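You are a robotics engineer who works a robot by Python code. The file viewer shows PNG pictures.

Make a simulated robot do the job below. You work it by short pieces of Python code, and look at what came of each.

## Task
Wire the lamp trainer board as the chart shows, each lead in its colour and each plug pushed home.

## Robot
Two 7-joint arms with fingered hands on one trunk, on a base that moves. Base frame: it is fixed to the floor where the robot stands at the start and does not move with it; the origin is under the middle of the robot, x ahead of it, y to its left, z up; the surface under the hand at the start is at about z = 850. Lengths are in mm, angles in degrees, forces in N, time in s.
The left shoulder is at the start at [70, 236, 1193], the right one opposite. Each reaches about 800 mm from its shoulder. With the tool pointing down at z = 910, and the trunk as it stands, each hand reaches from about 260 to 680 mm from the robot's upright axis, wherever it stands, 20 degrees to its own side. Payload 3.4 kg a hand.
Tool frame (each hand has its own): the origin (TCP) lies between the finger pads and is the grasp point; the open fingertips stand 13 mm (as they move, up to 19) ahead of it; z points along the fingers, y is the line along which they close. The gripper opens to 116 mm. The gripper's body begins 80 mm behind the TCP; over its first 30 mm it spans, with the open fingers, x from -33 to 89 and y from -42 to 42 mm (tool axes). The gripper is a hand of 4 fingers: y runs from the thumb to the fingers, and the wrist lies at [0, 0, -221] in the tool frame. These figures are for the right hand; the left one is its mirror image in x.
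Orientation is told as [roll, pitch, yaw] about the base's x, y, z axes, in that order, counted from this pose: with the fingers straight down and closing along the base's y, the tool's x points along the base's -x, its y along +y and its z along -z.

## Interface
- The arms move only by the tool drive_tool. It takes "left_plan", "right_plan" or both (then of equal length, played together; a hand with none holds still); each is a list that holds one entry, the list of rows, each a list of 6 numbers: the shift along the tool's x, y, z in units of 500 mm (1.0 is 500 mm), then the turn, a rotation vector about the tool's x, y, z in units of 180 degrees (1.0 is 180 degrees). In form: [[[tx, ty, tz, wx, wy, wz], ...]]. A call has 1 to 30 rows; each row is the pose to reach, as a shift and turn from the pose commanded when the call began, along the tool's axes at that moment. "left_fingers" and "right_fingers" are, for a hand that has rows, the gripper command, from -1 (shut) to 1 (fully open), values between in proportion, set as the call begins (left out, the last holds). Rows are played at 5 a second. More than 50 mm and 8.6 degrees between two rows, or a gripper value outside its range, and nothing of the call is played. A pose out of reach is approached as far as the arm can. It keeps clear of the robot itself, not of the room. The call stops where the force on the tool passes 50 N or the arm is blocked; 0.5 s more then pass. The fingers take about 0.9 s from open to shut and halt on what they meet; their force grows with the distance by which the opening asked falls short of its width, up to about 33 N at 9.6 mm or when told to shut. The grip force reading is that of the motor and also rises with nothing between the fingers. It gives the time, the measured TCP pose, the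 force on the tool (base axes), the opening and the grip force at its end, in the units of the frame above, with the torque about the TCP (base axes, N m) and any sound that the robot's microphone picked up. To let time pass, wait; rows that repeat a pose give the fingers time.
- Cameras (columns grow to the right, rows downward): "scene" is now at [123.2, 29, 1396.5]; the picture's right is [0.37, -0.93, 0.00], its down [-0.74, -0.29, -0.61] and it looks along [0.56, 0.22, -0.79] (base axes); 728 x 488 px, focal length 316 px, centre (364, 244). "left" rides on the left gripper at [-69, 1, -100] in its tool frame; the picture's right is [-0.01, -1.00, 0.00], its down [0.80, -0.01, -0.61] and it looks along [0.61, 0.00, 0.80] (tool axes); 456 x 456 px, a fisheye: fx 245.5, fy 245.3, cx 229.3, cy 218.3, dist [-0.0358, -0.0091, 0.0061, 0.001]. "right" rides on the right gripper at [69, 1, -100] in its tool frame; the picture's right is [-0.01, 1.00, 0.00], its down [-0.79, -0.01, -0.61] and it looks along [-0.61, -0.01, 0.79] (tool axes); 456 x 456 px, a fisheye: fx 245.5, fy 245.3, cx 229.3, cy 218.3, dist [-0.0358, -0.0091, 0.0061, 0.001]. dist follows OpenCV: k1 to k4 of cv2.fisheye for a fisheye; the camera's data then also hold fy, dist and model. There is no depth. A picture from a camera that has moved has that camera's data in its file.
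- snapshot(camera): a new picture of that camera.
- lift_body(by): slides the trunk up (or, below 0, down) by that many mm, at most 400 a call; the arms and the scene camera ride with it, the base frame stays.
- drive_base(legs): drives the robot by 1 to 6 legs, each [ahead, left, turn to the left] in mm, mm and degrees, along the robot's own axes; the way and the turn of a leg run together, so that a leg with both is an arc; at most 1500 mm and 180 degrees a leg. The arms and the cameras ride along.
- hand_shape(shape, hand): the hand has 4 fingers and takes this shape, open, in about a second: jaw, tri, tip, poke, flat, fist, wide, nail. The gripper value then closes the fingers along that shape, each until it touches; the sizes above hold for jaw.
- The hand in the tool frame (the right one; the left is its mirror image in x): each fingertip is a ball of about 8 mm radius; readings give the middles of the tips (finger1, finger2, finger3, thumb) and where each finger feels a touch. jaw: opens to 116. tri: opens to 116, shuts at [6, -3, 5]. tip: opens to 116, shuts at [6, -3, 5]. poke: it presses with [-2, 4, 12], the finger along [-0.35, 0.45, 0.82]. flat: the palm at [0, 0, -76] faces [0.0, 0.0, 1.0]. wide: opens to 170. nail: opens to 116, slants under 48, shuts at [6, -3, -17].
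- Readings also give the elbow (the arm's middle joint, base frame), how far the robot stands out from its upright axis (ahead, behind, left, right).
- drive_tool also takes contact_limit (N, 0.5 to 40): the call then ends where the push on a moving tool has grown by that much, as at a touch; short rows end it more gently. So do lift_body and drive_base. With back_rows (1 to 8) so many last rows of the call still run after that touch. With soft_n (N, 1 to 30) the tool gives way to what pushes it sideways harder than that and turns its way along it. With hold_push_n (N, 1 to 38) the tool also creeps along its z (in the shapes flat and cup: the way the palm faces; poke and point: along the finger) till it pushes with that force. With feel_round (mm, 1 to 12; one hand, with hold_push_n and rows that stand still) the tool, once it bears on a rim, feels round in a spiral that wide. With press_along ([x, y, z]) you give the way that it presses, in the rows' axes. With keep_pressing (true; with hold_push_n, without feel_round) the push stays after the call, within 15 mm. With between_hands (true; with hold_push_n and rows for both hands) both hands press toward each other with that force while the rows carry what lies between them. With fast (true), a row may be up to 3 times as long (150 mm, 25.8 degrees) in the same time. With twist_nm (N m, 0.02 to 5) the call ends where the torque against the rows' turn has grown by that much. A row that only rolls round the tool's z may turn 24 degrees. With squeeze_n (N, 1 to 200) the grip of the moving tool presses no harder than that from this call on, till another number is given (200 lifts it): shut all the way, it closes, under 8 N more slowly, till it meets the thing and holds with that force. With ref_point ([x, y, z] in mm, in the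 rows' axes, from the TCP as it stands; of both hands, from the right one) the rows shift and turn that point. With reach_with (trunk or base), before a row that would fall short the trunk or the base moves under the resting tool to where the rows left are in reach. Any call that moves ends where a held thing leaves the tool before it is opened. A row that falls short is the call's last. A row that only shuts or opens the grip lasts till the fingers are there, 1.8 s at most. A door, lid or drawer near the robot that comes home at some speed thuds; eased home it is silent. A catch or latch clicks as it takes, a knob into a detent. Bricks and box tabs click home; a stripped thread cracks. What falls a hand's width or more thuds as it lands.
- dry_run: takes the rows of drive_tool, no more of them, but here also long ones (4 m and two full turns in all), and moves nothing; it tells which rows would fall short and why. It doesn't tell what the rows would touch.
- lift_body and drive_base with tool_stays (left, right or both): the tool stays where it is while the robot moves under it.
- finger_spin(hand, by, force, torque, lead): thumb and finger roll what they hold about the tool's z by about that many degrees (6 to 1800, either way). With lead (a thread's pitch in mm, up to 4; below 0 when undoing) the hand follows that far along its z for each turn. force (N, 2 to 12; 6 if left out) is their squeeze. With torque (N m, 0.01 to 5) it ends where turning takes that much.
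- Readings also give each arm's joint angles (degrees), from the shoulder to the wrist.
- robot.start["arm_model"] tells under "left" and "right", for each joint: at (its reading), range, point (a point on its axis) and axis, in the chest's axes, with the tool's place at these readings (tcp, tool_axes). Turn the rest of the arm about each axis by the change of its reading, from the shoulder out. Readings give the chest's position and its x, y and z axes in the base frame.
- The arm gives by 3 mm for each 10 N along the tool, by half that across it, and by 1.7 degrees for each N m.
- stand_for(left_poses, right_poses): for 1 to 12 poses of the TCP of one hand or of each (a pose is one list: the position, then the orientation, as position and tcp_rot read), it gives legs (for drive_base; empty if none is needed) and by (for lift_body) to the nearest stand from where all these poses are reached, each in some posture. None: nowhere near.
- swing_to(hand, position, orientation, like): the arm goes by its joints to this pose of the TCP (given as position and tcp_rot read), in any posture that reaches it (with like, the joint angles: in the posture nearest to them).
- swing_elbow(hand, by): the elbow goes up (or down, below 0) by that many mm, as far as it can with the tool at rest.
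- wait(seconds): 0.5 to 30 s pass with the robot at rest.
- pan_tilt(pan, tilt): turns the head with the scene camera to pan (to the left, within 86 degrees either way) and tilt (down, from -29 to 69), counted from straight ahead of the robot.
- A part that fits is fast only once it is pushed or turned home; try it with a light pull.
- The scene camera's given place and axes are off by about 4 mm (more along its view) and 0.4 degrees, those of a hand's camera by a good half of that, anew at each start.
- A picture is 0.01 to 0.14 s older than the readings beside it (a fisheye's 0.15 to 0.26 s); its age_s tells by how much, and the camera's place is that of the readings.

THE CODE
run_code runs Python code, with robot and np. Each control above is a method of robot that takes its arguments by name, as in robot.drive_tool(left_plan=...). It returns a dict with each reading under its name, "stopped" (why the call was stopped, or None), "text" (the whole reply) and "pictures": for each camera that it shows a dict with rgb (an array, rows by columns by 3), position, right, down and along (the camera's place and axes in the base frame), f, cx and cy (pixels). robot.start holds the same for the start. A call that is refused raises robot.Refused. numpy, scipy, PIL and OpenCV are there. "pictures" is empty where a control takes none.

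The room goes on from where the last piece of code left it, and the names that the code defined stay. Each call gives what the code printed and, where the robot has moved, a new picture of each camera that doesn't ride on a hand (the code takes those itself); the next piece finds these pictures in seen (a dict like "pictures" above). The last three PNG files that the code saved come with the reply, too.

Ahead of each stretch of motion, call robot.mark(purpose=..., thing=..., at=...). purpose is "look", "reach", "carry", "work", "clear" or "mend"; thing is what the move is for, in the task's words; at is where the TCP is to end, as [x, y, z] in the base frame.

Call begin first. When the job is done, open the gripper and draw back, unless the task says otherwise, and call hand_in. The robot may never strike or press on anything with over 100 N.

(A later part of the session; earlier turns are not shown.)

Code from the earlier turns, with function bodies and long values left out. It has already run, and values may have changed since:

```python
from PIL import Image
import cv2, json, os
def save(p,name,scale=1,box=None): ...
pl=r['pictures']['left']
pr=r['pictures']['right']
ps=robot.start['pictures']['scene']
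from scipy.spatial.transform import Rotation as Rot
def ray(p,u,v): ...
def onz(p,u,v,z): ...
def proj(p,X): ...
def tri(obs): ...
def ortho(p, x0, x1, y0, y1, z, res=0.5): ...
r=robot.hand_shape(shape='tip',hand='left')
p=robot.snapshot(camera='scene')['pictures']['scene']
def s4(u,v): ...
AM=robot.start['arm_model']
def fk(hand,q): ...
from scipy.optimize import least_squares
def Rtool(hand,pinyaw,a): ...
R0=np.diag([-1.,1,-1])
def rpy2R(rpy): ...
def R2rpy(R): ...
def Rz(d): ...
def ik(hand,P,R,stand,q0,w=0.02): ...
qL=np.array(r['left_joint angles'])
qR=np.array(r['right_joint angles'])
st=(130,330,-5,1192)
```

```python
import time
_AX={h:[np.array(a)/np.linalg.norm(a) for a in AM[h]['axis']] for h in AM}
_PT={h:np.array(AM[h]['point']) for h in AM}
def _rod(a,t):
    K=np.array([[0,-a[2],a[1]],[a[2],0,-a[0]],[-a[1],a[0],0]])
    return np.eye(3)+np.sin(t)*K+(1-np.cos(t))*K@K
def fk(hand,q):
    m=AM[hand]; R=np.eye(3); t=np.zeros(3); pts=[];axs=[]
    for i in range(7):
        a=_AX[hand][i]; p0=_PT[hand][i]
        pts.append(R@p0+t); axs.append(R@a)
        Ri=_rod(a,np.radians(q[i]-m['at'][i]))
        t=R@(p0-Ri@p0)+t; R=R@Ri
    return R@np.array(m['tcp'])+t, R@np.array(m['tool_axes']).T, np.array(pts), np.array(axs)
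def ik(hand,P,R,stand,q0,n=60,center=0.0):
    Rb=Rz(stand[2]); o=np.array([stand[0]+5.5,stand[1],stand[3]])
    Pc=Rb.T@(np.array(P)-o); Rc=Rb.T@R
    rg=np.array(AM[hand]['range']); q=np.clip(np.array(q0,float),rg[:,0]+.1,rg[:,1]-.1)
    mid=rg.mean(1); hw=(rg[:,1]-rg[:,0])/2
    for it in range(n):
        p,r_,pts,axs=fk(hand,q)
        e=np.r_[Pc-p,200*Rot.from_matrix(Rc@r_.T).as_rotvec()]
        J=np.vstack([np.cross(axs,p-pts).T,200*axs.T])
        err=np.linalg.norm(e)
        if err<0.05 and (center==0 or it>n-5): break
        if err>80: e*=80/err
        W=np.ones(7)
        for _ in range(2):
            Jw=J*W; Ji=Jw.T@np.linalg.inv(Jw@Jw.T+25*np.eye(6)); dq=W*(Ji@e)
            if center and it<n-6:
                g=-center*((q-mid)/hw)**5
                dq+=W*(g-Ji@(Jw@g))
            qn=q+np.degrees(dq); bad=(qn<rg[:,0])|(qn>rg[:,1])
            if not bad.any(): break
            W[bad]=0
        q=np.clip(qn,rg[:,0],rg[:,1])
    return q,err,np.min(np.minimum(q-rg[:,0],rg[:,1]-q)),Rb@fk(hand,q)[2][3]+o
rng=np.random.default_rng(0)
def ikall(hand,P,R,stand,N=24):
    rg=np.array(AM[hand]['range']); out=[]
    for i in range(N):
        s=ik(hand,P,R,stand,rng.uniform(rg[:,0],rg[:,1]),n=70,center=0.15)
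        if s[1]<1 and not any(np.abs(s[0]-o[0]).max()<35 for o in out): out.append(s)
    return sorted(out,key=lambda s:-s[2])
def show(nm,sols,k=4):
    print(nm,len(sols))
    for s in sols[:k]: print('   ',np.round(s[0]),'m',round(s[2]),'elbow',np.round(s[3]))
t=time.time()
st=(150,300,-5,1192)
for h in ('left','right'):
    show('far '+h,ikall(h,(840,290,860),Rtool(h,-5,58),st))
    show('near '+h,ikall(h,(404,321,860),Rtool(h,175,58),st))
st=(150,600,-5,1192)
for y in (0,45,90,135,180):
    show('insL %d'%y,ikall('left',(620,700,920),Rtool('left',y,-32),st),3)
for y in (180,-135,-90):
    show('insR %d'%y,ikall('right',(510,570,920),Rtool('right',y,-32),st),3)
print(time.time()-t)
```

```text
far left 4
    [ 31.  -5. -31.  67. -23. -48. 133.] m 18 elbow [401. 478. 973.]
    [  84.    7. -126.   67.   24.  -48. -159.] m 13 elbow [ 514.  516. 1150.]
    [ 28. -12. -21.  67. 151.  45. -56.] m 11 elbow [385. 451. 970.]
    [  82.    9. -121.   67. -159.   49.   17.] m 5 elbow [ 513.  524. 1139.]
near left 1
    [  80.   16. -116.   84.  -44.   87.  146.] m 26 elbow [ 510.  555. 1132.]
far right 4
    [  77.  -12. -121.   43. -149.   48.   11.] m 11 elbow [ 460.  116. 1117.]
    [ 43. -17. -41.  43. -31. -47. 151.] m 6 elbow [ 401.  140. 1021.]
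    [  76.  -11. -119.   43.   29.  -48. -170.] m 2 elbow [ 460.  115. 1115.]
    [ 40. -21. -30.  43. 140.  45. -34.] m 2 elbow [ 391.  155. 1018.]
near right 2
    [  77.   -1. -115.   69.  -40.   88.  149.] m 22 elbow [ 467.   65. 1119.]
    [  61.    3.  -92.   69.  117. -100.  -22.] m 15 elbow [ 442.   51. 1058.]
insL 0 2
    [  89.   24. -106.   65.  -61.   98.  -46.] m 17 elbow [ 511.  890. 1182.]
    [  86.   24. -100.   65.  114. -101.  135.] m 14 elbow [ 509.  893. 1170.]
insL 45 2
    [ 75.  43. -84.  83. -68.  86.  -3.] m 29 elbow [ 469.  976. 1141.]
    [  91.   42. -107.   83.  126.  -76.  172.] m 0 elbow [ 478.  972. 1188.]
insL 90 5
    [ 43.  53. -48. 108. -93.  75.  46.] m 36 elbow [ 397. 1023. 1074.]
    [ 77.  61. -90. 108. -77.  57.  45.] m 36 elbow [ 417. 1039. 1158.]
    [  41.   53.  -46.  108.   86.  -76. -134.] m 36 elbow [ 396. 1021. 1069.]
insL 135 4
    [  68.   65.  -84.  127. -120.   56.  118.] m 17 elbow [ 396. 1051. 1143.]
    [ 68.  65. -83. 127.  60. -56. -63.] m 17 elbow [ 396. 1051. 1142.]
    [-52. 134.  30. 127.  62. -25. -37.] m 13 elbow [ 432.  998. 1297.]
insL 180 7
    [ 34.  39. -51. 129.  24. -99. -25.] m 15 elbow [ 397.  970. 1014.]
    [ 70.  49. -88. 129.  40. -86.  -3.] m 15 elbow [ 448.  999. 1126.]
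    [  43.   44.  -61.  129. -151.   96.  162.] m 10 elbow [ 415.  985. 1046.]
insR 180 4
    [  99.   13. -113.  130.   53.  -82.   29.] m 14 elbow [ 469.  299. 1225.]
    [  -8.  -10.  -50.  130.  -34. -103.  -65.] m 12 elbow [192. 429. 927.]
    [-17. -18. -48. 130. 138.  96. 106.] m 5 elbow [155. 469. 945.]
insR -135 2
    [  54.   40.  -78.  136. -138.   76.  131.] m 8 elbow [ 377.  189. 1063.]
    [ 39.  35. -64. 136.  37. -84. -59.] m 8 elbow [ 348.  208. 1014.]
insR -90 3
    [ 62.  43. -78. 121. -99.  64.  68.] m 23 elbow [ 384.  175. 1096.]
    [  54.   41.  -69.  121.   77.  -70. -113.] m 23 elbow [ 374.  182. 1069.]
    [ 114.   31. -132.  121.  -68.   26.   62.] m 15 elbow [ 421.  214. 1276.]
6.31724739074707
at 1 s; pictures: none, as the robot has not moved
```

```python
qFL=[82,9,-121,67,-159,49,17]; qNR=[61,3,-92,69,117,-100,-22]; qNR2=[77,-1,-115,69,-40,88,149]
for zc in (1192,1280):
  for hd in (-25,-5,15):
    for y in (180,300,420):
        st=(170,y,hd,zc)
        a=ik('left',(840,290,860),Rtool('left',-5,58),st,qFL,n=80,center=.15)
        b=ik('right',(404,321,860),Rtool('right',175,58),st,qNR,n=80,center=.15)
        c=ik('right',(404,321,860),Rtool('right',175,58),st,qNR2,n=80,center=.15)
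        print(st,'L',np.round(a[0]),round(a[1]),round(a[2]),'| R',np.round(b[0]),round(b[1]),round(b[2]),'| R2',round(c[1]),round(c[2]))
```

```text
(170, 180, -25, 1192) L [ 112.   58. -147.  114. -162.   56.   26.] 122 0 | R [  78.  -22.  147.    9. -142. -115.  -29.] 537 0 | R2 213 2
(170, 300, -25, 1192) L [  94.   37. -137.   98. -164.   62.   37.] 0 0 | R [  51.  -22.  -83.   49.   96. -115.  -29.] 9 0 | R2 17 0
(170, 420, -25, 1192) L [  85.   18. -124.   78. -154.   64.   28.] 0 10 | R [  68.   -3. -103.   64.  119. -108.  -37.] 0 7 | R2 0 14
(170, 180, -5, 1192) L [ 101.   18. -147.   89. -163.   44.   42.] 86 0 | R [ 58. -22. -92.  43. 116. -99. -23.] 3 1 | R2 3 0
(170, 300, -5, 1192) L [  83.   11. -122.   73. -160.   53.   20.] 0 4 | R [ 60.   5. -92.  75. 117. -98. -19.] 0 17 | R2 0 22
(170, 420, -5, 1192) L [  75.  -15. -121.   40. -149.   49.   11.] 0 8 | R [ 64.  27. -97.  91. 119. -98. -26.] 0 17 | R2 0 26
(170, 180, 15, 1192) L [  75.    2. -111.   58. -163.   35.   -0.] 0 1 | R [ 53.   9. -81.  75. 112. -90.  -8.] 0 25 | R2 0 18
(170, 300, 15, 1192) L [  68.  -23. -109.   31. -158.   34.   -7.] 0 0 | R [ 52.  34. -83.  99. 114. -88. -10.] 0 27 | R2 0 18
(170, 420, 15, 1192) L [  61.  -23. -147.    2.   49.   27. -172.] 182 0 | R [ 50.  57. -85. 112. 115. -90. -21.] 0 25 | R2 0 18
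(170, 180, -25, 1280) L [ 102.   40. -147.  108. -163.   57.   48.] 205 0 | R [  53.  -23.  147.    2. -164. -107.  -50.] 314 0 | R2 788 0
(170, 300, -25, 1280) L [  86.   22. -147.   82. -164.   57.   52.] 4 0 | R [  30.  -23.  -76.   28.   70. -115.  -37.] 173 0 | R2 70 0
(170, 420, -25, 1280) L [  73.    9. -129.   59. -159.   57.   35.] 0 5 | R [  54.  -12. -100.   41.  103. -109.  -51.] 0 6 | R2 0 9
(170, 180, -5, 1280) L [  88.   10. -147.   74. -163.   42.   48.] 120 0 | R [  47.  -23.   82.    7.  -72. -105.  -50.] 218 0 | R2 64 0
(170, 300, -5, 1280) L [  73.    0. -133.   53. -164.   44.   32.] 0 0 | R [ 50.  -2. -92.  56. 107. -98. -32.] 0 17 | R2 0 20
(170, 420, -5, 1280) L [  63.  -23. -136.   20. -148.   35.   18.] 20 0 | R [ 54.  21. -96.  75. 109. -97. -36.] 0 18 | R2 0 26
(170, 180, 15, 1280) L [  67.  -16. -142.   27. -164.   19.   29.] 0 0 | R [ 46.   1. -82.  56. 105. -90. -22.] 0 24 | R2 0 20
(170, 300, 15, 1280) L [  58.  -21. -108.   27. -164.   29.    3.] 37 0 | R [ 43.  27. -84.  83. 107. -87. -21.] 0 28 | R2 0 21
(170, 420, 15, 1280) L [  55.  -23. -104.   34.   -5.  -30. -172.] 92 0 | R [ 41.  48. -85.  96. 107. -87. -30.] 0 28 | R2 0 26
at 1 s; pictures: none, as the robot has not moved
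```

```python
def ony(p,u,v,y):
    d=ray(p,u,v); o=p['position']; return o+d*(y-o[1])/d[1]
for uv in [(538,335),(565,335),(625,335),(603,552),(640,555),(590,600),(810,537),(870,545),(790,582),(880,575)]:
    print(uv,[ony(pl,uv[0]/2,uv[1]/2,y) for y in (60,0,-60)])
save(pl,'l.png',5,(230,150,456,400))
```

```text
(538, 335) [array([-193.9,   60. ,    4.4]), array([-348.5,    0. , -322.2]), array([-503.1,  -60. , -648.9])]
(565, 335) [array([-39.7,  60. , 325.1]), array([-154.2,    0. ,   81.7]), array([-268.8,  -60. , -161.8])]
(625, 335) [array([129.3,  60. , 673.6]), array([ 58.5,   0. , 520.6]), array([-12.2, -60. , 367.5])]
(603, 552) [array([-181. ,   60. ,  795.7]), array([-332.3,    0. ,  674.3]), array([-483.5,  -60. ,  552.9])]
(640, 555) [array([-59.3,  60. , 901.5]), array([-179. ,    0. ,  807.6]), array([-298.7,  -60. ,  713.6])]
(590, 600) [array([-293.1,   60. ,  812.3]), array([-473.4,    0. ,  695.2]), array([-653.7,  -60. ,  578.1])]
(810, 537) [array([ 200.1,   60. , 1104.6]), array([ 147.7,    0. , 1063.3]), array([  95.3,  -60. , 1022. ])]
(870, 545) [array([ 240.2,   60. , 1148.8]), array([ 198.2,    0. , 1119. ]), array([ 156.2,  -60. , 1089.1])]
(790, 582) [array([ 162.5,   60. , 1113. ]), array([ 100.3,    0. , 1073.9]), array([  38.2,  -60. , 1034.8])]
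(880, 575) [array([ 235.8,   60. , 1167.6]), array([ 192.7,    0. , 1142.7]), array([ 149.6,  -60. , 1117.7])]
at 1 s; pictures: l.png
```

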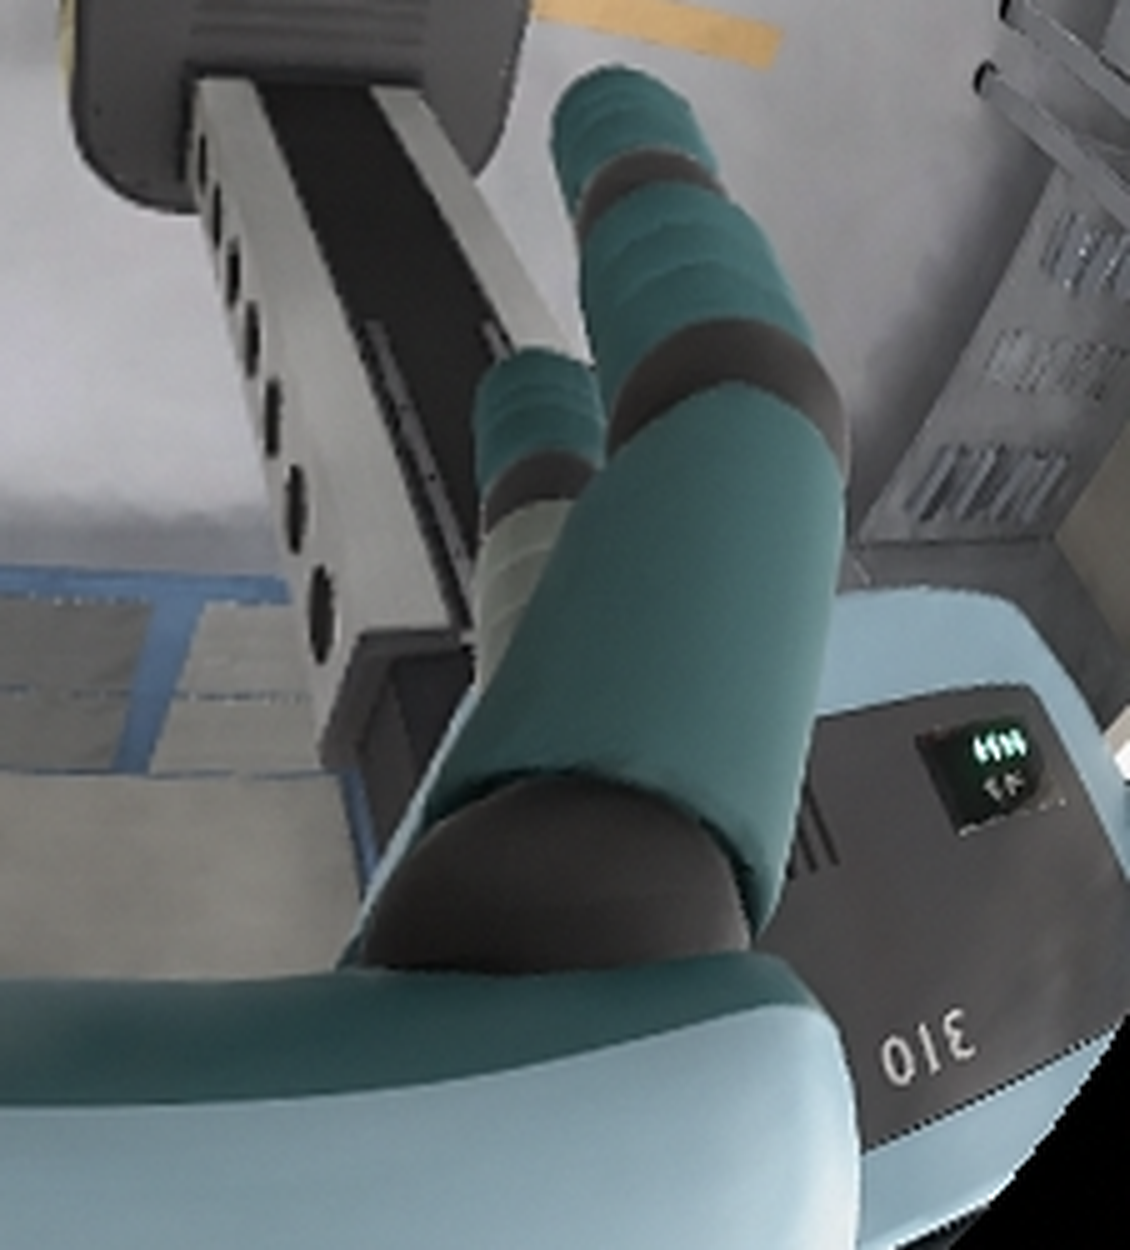

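```python
robot.mark(purpose="reach", thing="yellow lead", at=[520,630,1162])
r=robot.drive_base(legs=[[145,378,-5.3]]); print(r['text'])
ps1=robot.snapshot(camera='scene')['pictures']['scene']; save(ps1,'s.png',2)
pl1=robot.snapshot(camera='left')['pictures']['left']; save(pl1,'l.png',2)
pr1=robot.snapshot(camera='right')['pictures']['right']; save(pr1,'r.png',2)
```

```text
clock: 4.3
left_position: [515.2, 636.0, 1161.7]
left_tcp_rot: [-0.1, 0.1, -4.8]
left_wrist_force: [-1.4, -0.2, 0.7]
left_ft_torque: [-0.01, 0.03, 0.01]
left_gripper_width: 116.0
left_grasp_force: 0.0
left_shape: tip
left_fingertips: [[-18.5, 66.2, 4.6], [18.8, 66.5, 5.2], [19.0, -65.4, 5.4], [-19.6, -65.8, 5.3]]
left_joint angles: [3.4, 119.7, 24.9, 122.9, -49.8, 94.7, -49.5]
left_elbow: [285.6, 836.0, 1339.0]
right_position: [560.8, 289.0, 1158.6]
right_tcp_rot: [-0.1, 0.0, -4.9]
right_wrist_force: [0.1, 0.3, 0.0]
right_ft_torque: [0.02, 0.04, 0.01]
right_gripper_width: 115.8
right_grasp_force: 0.0
right_shape: jaw
right_fingertips: [[18.7, 65.8, 4.8], [-19.3, 66.5, 4.8], [-18.8, -66.0, 4.9], [18.6, -65.4, 4.9]]
right_joint angles: [98.9, 22.3, -66.5, 97.1, 102.6, -115.3, -10.6]
right_elbow: [458.7, 34.1, 1245.8]
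trunk travel left (down, up): [-700.0, 240.0]
robot x, y, heading: [156.6, 376.5, -4.5]
stands out: [450.0, 263.0, 546.0, 384.0]
chest position: [161.0, 377.5, 1194.1]
chest axes: [[0.9964, -0.0845, -0.002], [0.0845, 0.9964, -0.0005], [0.002, 0.0004, 1.0]]
head pan, tilt: [21.6, 52.5]
at 4 s; pictures: scene, s.png, l.png, r.png
```

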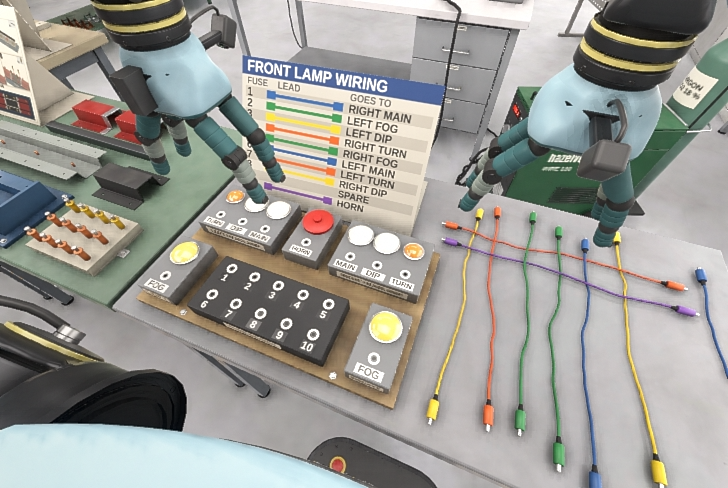

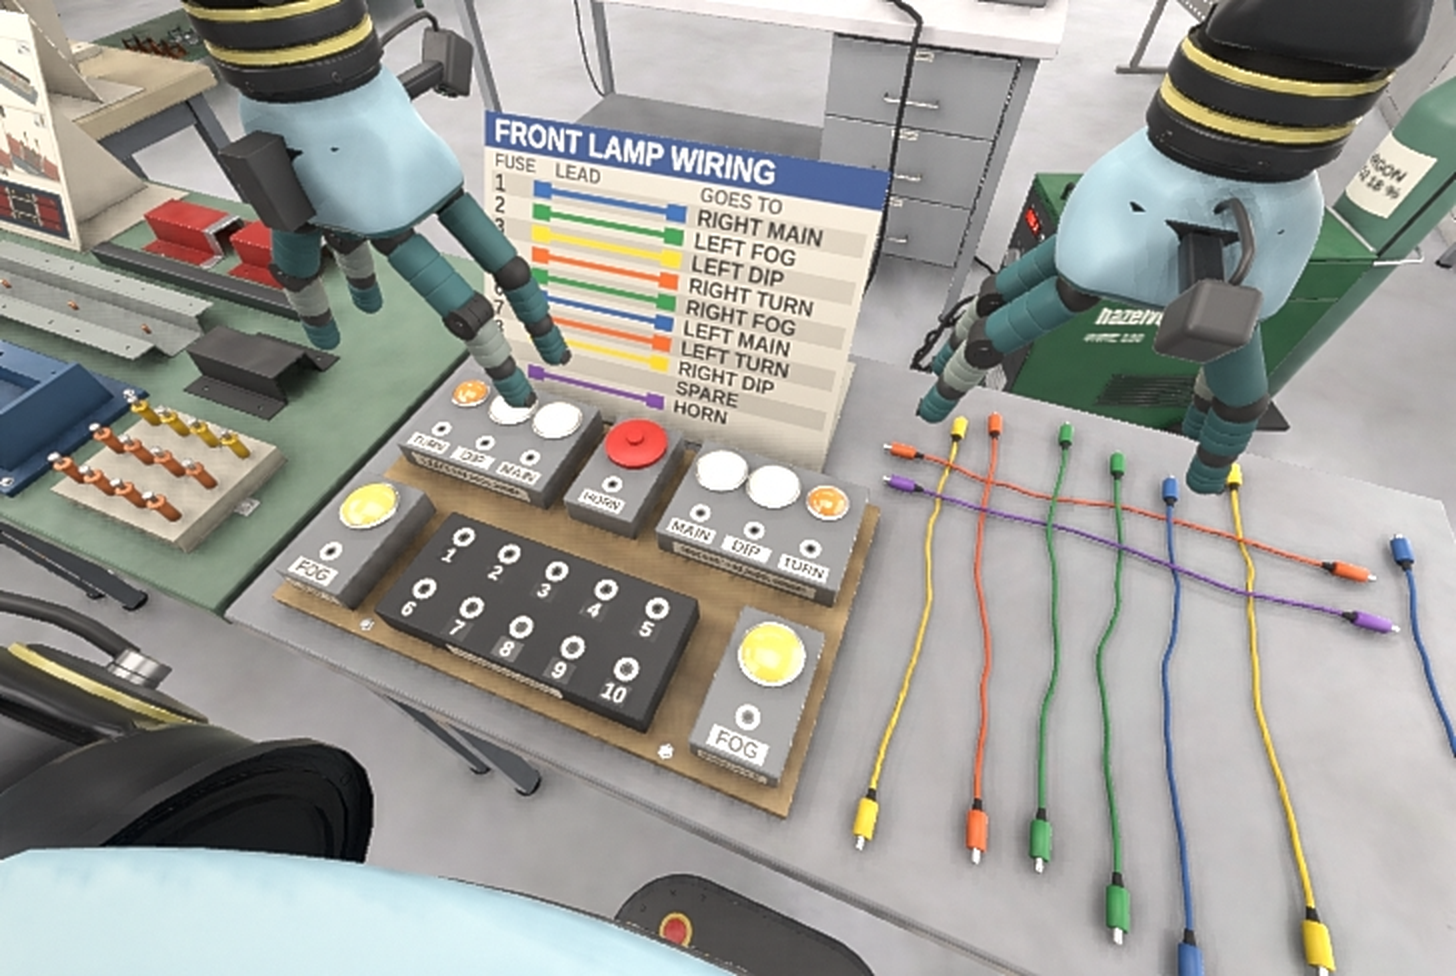

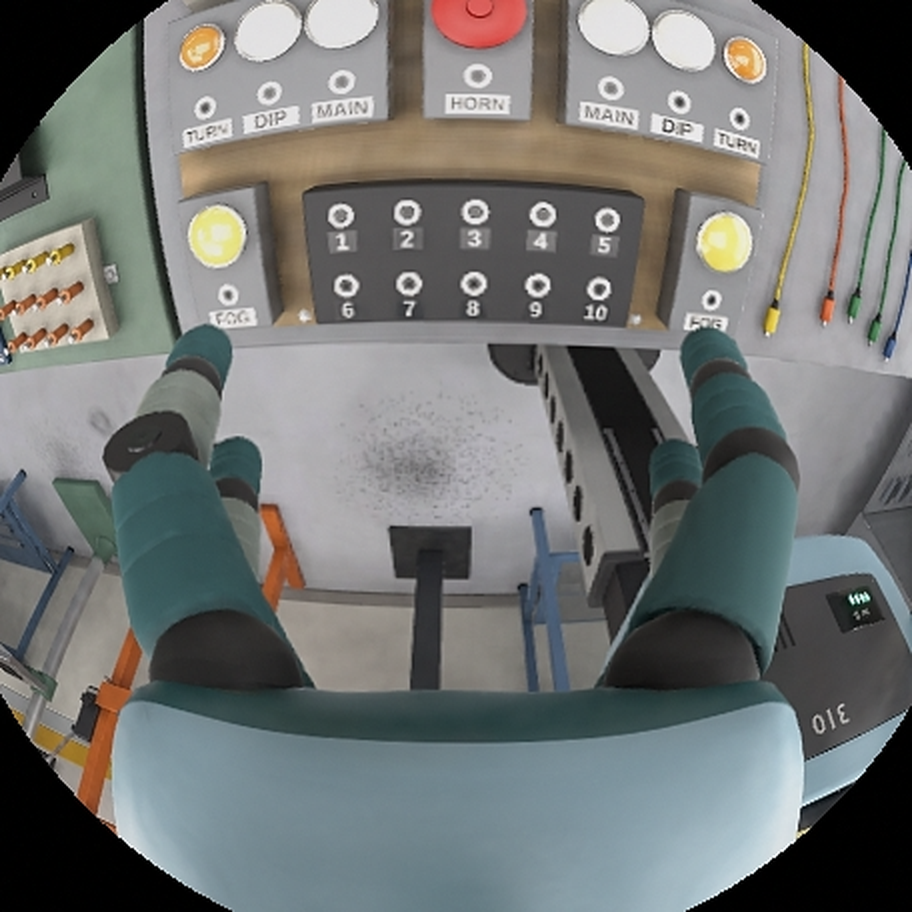

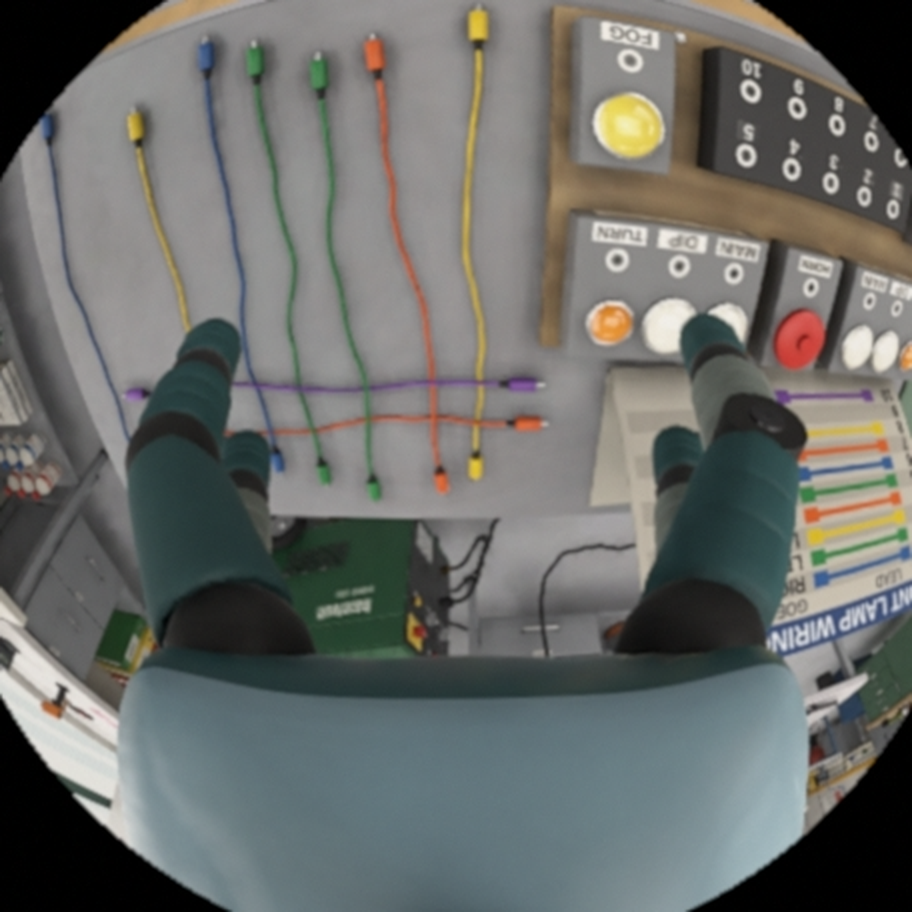

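```python
def plane_view(p,o,eu,ev,w,h,res=0.25):
    us=np.arange(0,w,res); vs=np.arange(0,h,res); U,V=np.meshgrid(us,vs)
    X=np.array(o)+U[...,None]*np.array(eu)+V[...,None]*np.array(ev)
    uv=proj(p,X.reshape(-1,3)).astype(np.float32)
    return cv2.remap(p['rgb'],uv[:,0].reshape(U.shape),uv[:,1].reshape(U.shape),cv2.INTER_CUBIC)
a=onz(ps1,399/2,444/2,900); b=onz(ps1,836/2,594/2,900); print(a,b)
eu=(b-a)/np.linalg.norm(b-a)
def avg(cam,n=12):
    ps_=[robot.snapshot(camera=cam)['pictures'][cam] for _ in range(n)]
    p=dict(ps_[0]); p['rgb']=np.mean([q['rgb'] for q in ps_],0).round().astype(np.uint8); return p
psa=avg('scene',6)
rows=[plane_view(p,a+[0,0,10]-eu*10,eu,[0,0,-1],500,55,0.33) for p in (ps,psa)]
a=onz(ps1,277/2,568/2,900); b=onz(ps1,778/2,776/2,900); print(a,b)
rows+=[plane_view(p,a+[0,0,10]-eu*10,eu,[0,0,-1],500,55,0.33) for p in (ps,psa)]
Image.fromarray(np.vstack(rows)).save('lab.png')
save(psa,'s.png',4,(130,40,460,420))
```

```text
[603.9 849.  900. ] [562.6 379.3 900. ]
[443.5 866.5 900. ] [403.3 392.  900. ]
at 4 s; pictures: lab.png, s.png
```

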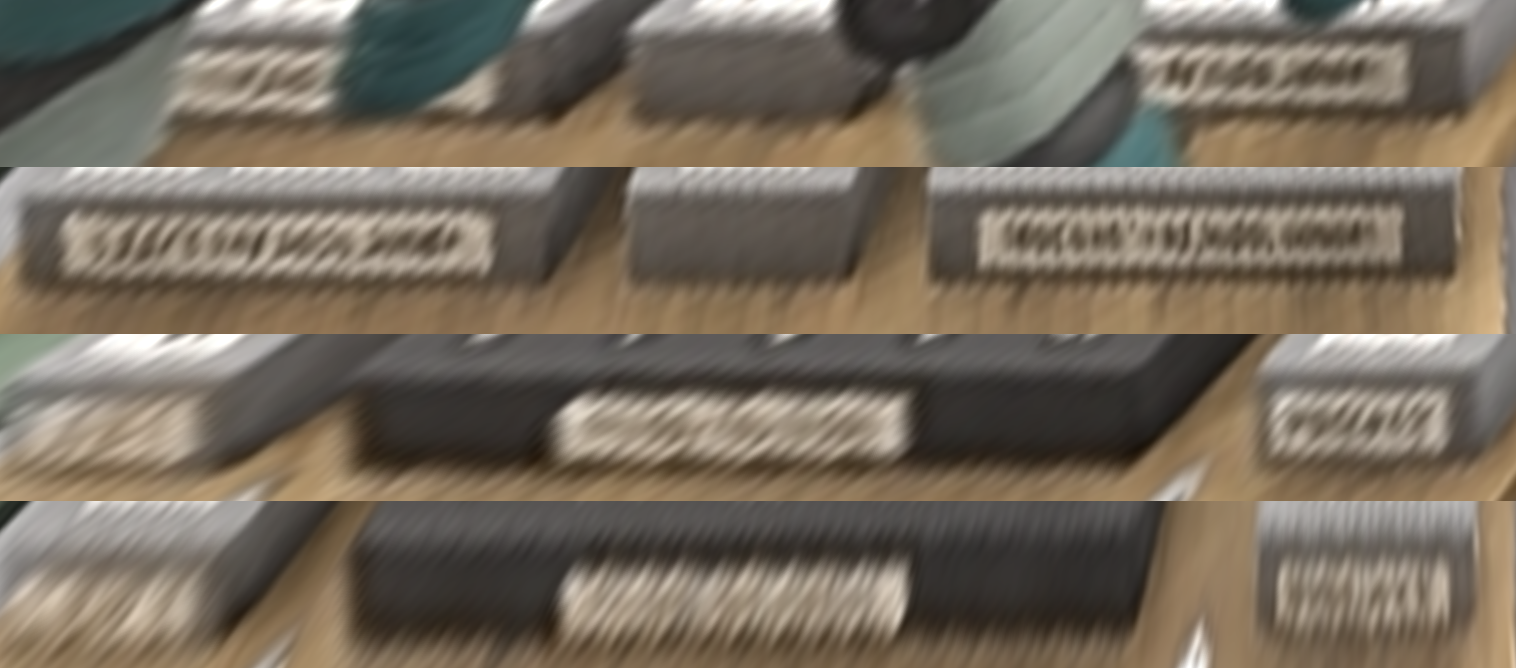

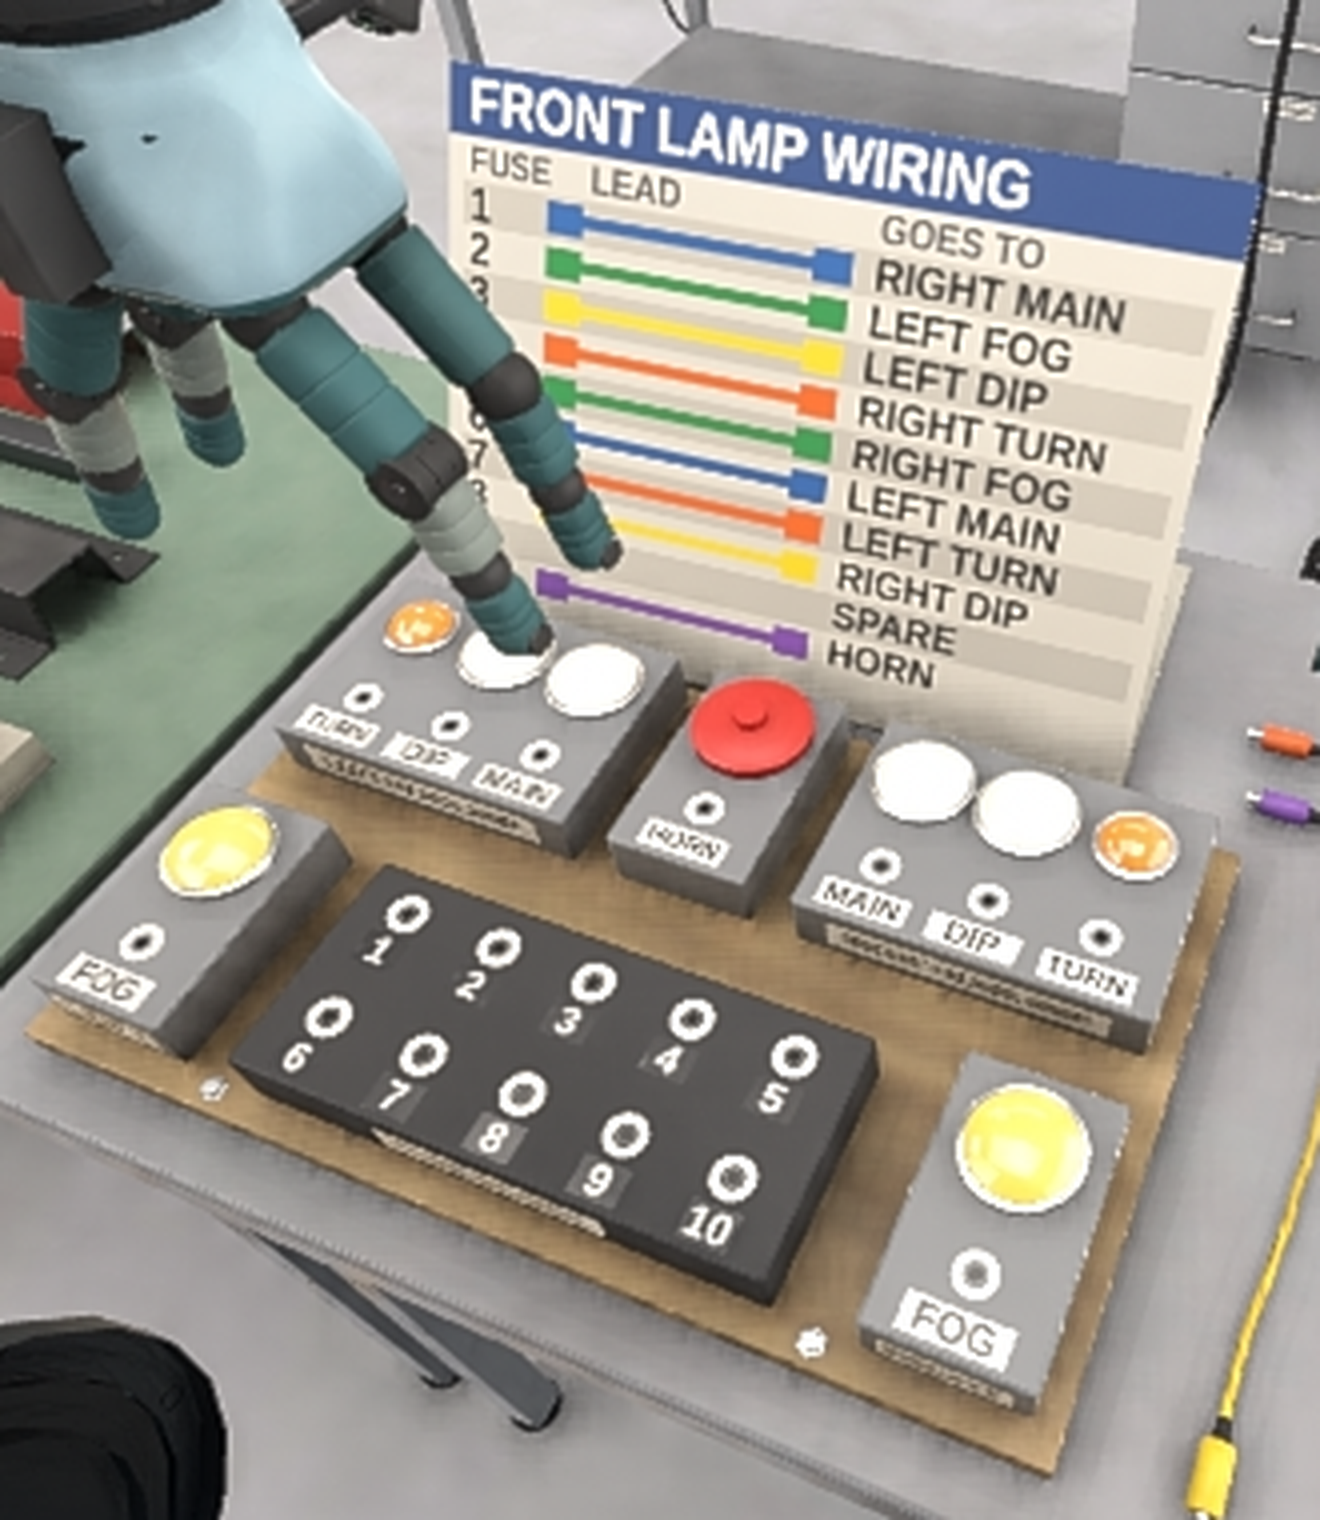

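```python
names=['1','2','3','4','5','6','7','8','9','10','LF','RF','LT','LD','LM','H','RM','RD','RT']
sc=[(463,537),(509,553),(556,571),(605,590),(657,609),(424,588),(471,607),(521,627),(572,647),(626,669),(331,551),(747,717),(441,428),(485,442),(530,457),(612,483),(700,512),(753,530),(810,548)]
SK0={n:onz(ps1,u/2-.25,v/2-.25,900) for n,(u,v) in zip(names,sc)}
def ring(p,X,search=7,res=0.25,mask=None):
    h=search+12
    im=ortho(p,X[0]-h,X[0]+h,X[1]-h,X[1]+h,X[2],res).astype(np.float32).mean(2)
    k=int(11/res); yy,xx=np.mgrid[-k:k+1,-k:k+1]*res; rr=np.hypot(xx,yy)
    T=np.where(rr<4.5,-0.3,np.where(rr<9,1.0,-0.2)).astype(np.float32); T=cv2.GaussianBlur(T,(0,0),0.8/res)
    m=cv2.matchTemplate(im,T,cv2.TM_CCOEFF_NORMED); i,j=np.unravel_index(m.argmax(),m.shape)
    Y=np.array([X[0]+h-(i+k)*res,X[1]+h-(j+k)*res,X[2]])
    return Y,float(m.max())
views={'s0':(ps,'scene'),'l0':(pl,'left'),'s1':(psa,'scene'),'l1':(pl1,'left'),'r1':(pr1,'right')}
OBS=[]
for vn,(p,cam) in views.items():
    out=[]
    for n in names:
        Y,s=ring(p,SK0[n])
        if s>0.6: OBS.append((p,cam,n,proj(p,Y)[0])); out.append((n,np.round((Y-SK0[n])[:2],1).tolist(),round(s,2)))
    print(vn,out)
Image.fromarray(ortho(pl1,380,720,360,900,900,0.4)).save('o1.png')
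```

```text
s0 [('2', [-1.0, -0.8], 0.82), ('3', [-0.2, -1.0], 0.87), ('4', [0.8, -0.5], 0.85), ('5', [0.8, 0.2], 0.85), ('6', [-0.8, -1.0], 0.85), ('7', [-0.2, -1.2], 0.85), ('8', [0.0, -0.2], 0.87), ('9', [-0.2, -1.0], 0.86), ('10', [0.0, -0.5], 0.86), ('LF', [-0.8, -0.5], 0.78), ('RF', [0.0, -0.2], 0.81), ('LT', [0.0, -1.5], 0.66), ('LM', [-0.8, -0.5], 0.71), ('RM', [-0.2, 0.0], 0.77), ('RT', [0.0, 0.2], 0.74)]
l0 [('4', [0.5, 3.0], 0.88), ('5', [0.2, 3.5], 0.87), ('7', [-1.0, 3.8], 0.88), ('8', [-0.5, 4.2], 0.88), ('9', [-0.8, 3.0], 0.9), ('10', [-0.2, 3.0], 0.87), ('RF', [-0.2, 2.2], 0.87)]
s1 [('1', [0.5, -0.2], 0.86), ('2', [-0.5, -0.2], 0.88), ('3', [0.2, -0.2], 0.88), ('4', [1.0, -0.2], 0.88), ('5', [0.8, 0.5], 0.87), ('6', [-0.2, -0.2], 0.89), ('7', [0.0, -0.2], 0.88), ('8', [0.2, 0.2], 0.89), ('9', [0.0, -0.2], 0.88), ('10', [0.2, 0.0], 0.88), ('LF', [0.0, 0.5], 0.83), ('RF', [0.2, -0.2], 0.88), ('LT', [-0.5, -0.5], 0.8), ('LD', [-0.8, 0.0], 0.78), ('LM', [-0.2, 0.2], 0.79), ('H', [-1.0, -0.5], 0.8), ('RM', [-0.5, -0.2], 0.81), ('RD', [0.2, -0.8], 0.8), ('RT', [-0.2, 0.0], 0.79)]
l1 [('1', [0.8, 0.2], 0.87), ('2', [0.0, 0.0], 0.88), ('3', [0.8, 0.0], 0.87), ('4', [1.5, 0.0], 0.89), ('5', [1.5, 0.2], 0.9), ('6', [0.5, 0.8], 0.91), ('7', [0.8, 0.2], 0.9), ('8', [0.8, 0.5], 0.9), ('9', [0.5, -0.2], 0.9), ('10', [0.8, 0.0], 0.9), ('LF', [0.2, 2.0], 0.83), ('RF', [1.0, -0.5], 0.83), ('LT', [-0.2, 0.0], 0.83), ('LD', [-0.5, 0.5], 0.87), ('LM', [-0.2, 0.2], 0.87), ('H', [-1.0, -0.5], 0.88), ('RM', [-0.5, -0.5], 0.88), ('RD', [0.2, -1.2], 0.83), ('RT', [-0.2, -0.5], 0.8)]
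r1 [('1', [2.8, -7.8], 0.86), ('2', [2.0, -7.2], 0.88), ('3', [2.5, -6.8], 0.89), ('4', [3.2, -6.0], 0.91), ('5', [3.2, -4.8], 0.92), ('7', [3.2, -7.2], 0.89), ('8', [3.5, -6.0], 0.9), ('9', [3.2, -6.0], 0.91), ('10', [3.5, -5.0], 0.92), ('RF', [3.5, -4.0], 0.93), ('LD', [0.0, -7.8], 0.8), ('LM', [0.5, -7.8], 0.84), ('H', [-0.5, -7.0], 0.86), ('RM', [0.0, -5.5], 0.87), ('RD', [1.0, -5.2], 0.89), ('RT', [0.2, -4.0], 0.9)]
at 4 s; pictures: o1.png
```

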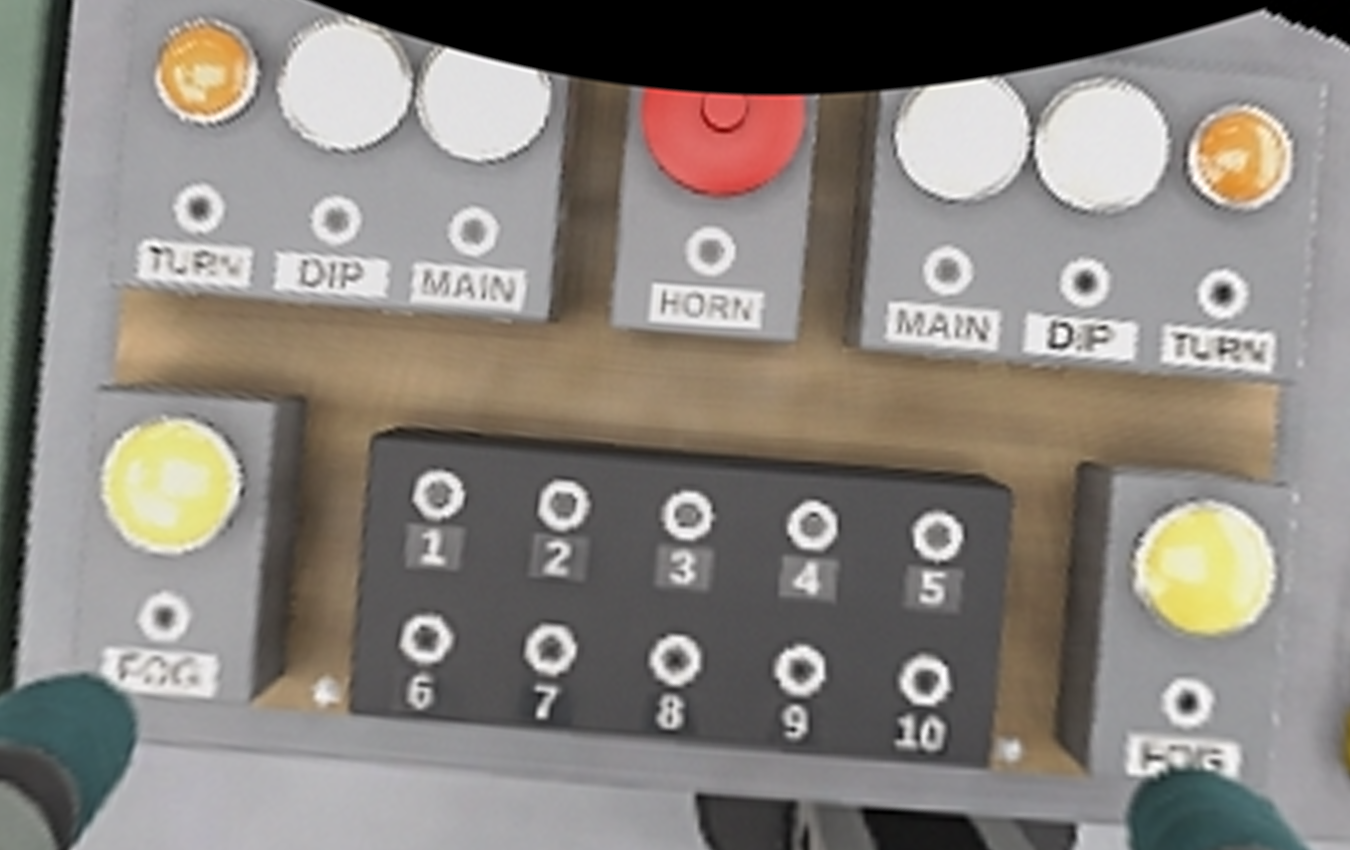

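```python
CAL={c:np.zeros(6) for c in ('scene','left','right')}
def corr(p,cam,c=None):
    c=CAL[cam] if c is None else c
    A=np.stack([p['right'],p['down'],p['along']],1)
    U,_,Vt=np.linalg.svd(A); A=U@Vt
    B=A@Rot.from_rotvec(np.radians(c[3:])).as_matrix()
    q=dict(p); q['position']=p['position']+A@c[:3]; q['right'],q['down'],q['along']=B.T; return q
LAY={**{str(i+1):(58,100-50*i) for i in range(5)},**{str(i+6):(0,100-50*i) for i in range(5)}}
c8=SK0['8']; th=-4.9
for n in names: print(n,(Rz(-th)@(SK0[n]-c8))[:2],end='; ')
cams=['scene','left','right']
def BA(OBS,extra=None,verbose=True):
    vids=list({id(o[0]):0 for o in OBS})
    def unpack(x):
        cal={c:x[6*i:6*i+6] for i,c in enumerate(cams)}
        bx,by,bt,zf,zl,row,fx,fy,lx,l1,l2,l3=x[18:30]
        lay={**{str(i+1):(row,100-50*i) for i in range(5)},**{str(i+6):(0,100-50*i) for i in range(5)},'LF':(fx,fy),'RF':(fx,-fy),'H':(lx,0),'LM':(lx,l1),'LD':(lx,l2),'LT':(lx,l3),'RM':(lx,-l1),'RD':(lx,-l2),'RT':(lx,-l3)}
        sk={n:np.array([bx,by,0])+Rz(bt)@np.array([*lay[n],zf if n.isdigit() else zl]) for n in lay}
        return cal,sk,x[30:].reshape(-1,6)
    def f(x):
        cal,sk,dv=unpack(x); res=[]; cache={}
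        for p,cam,n,uv in OBS:
            if id(p) not in cache: cache[id(p)]=corr(p,cam,cal[cam]+dv[vids.index(id(p))])
            q=cache[id(p)]; d=np.linalg.norm(sk[n]-q['position'])
            sig=np.hypot(0.25,0.35*q['f']/d)
            res+=list((proj(q,sk[n])[0]-uv)/sig)
        res+=list(cal['scene']/[3,3,4,.3,.3,.3])+list(cal['left']/[1.6,1.6,2.2,.2,.2,.2])+list(cal['right']/[1.6,1.6,2.2,.2,.2,.2])
        res+=list((dv/[.5,.5,.5,.08,.08,.08]).ravel())
        if extra: res+=list(extra(cal,sk))
        return np.array(res)
    x0=np.r_[np.zeros(18),c8[0],c8[1],th,900,900,58,0,205,163,95,150,205,np.zeros(6*len(vids))]
    s=least_squares(f,x0,loss='soft_l1',f_scale=2)
    cal,sk,dv=unpack(s.x)
    if verbose:
        print('\nrms',np.sqrt(np.mean(s.fun**2)),'layout',np.round(s.x[18:30],2).tolist()); print({k:np.round(v,2).tolist() for k,v in cal.items()}); print(np.round(dv,2).tolist())
    return cal,sk
cal,SK=BA(OBS); CAL.update(cal)
print(SK)
Image.fromarray(ortho(corr(psa,'scene'),'scene' and 330,900,-150,400,856,0.5)).save('o1.png')
Image.fromarray(ortho(corr(psa,'scene'),370,460,170,350,856,0.15)).save('o2.png')
```

```text
1 [ 57.6 100.5]; 2 [58.6 50.7]; 3 [58.   0.8]; 4 [ 57.3 -49.3]; 5 [ 57.5 -99.8]; 6 [  0.2 100.1]; 7 [ 0.  50.5]; 8 [0. 0.]; 9 [  0.3 -49.2]; 10 [ -0.1 -99.5]; LF [  0.2 204. ]; RF [   0.1 -204.3]; LT [164.5 206. ]; LD [165.  150.7]; LM [164.7  95.7]; H [165.6   1.4]; RM [165.4 -93.9]; RD [ 164.7 -148.4]; RT [ 165.4 -204.1]; 
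rms 0.2948489528703157 layout [455.94, 629.66, -4.95, 899.15, 899.25, 57.95, 0.03, 205.0, 163.95, 95.07, 150.11, 205.0]
{'scene': [2.13, -0.63, 1.38, -0.16, -0.18, 0.2], 'left': [0.67, -0.88, 1.03, -0.03, -0.04, 0.17], 'right': [1.0, -0.23, -3.52, 0.06, 0.08, 0.1]}
[[-0.03, 0.02, 0.06, -0.01, -0.02, -0.0], [0.32, -0.21, 0.09, 0.01, 0.04, 0.08], [0.09, -0.04, -0.04, -0.0, 0.01, 0.02], [-0.25, 0.12, -0.04, -0.02, -0.04, -0.05], [0.09, -0.02, -0.14, 0.01, 0.01, 0.02]]
{'1': array([522.3, 724.3, 899.2]), '2': array([518. , 674.5, 899.2]), '3': array([513.7, 624.7, 899.2]), '4': array([509.4, 574.8, 899.2]), '5': array([505. , 525. , 899.2]), '6': array([464.6, 729.3, 899.2]), '7': array([460.3, 679.5, 899.2]), '8': array([455.9, 629.7, 899.2]), '9': array([451.6, 579.8, 899.2]), '10': array([447.3, 530. , 899.2]), 'LF': array([473.7, 833.9, 899.2]), 'RF': array([438.3, 425.4, 899.2]), 'H': array([619.3, 615.5, 899.2]), 'LM': array([627.5, 710.2, 899.2]), 'LD': array([632.2, 765.1, 899.2]), 'LT': array([637. , 819.7, 899.2]), 'RM': array([611.1, 520.8, 899.2]), 'RD': array([606.3, 466. , 899.2]), 'RT': array([601.6, 411.3, 899.2])}
at 4 s; pictures: o1.png, o2.png
```

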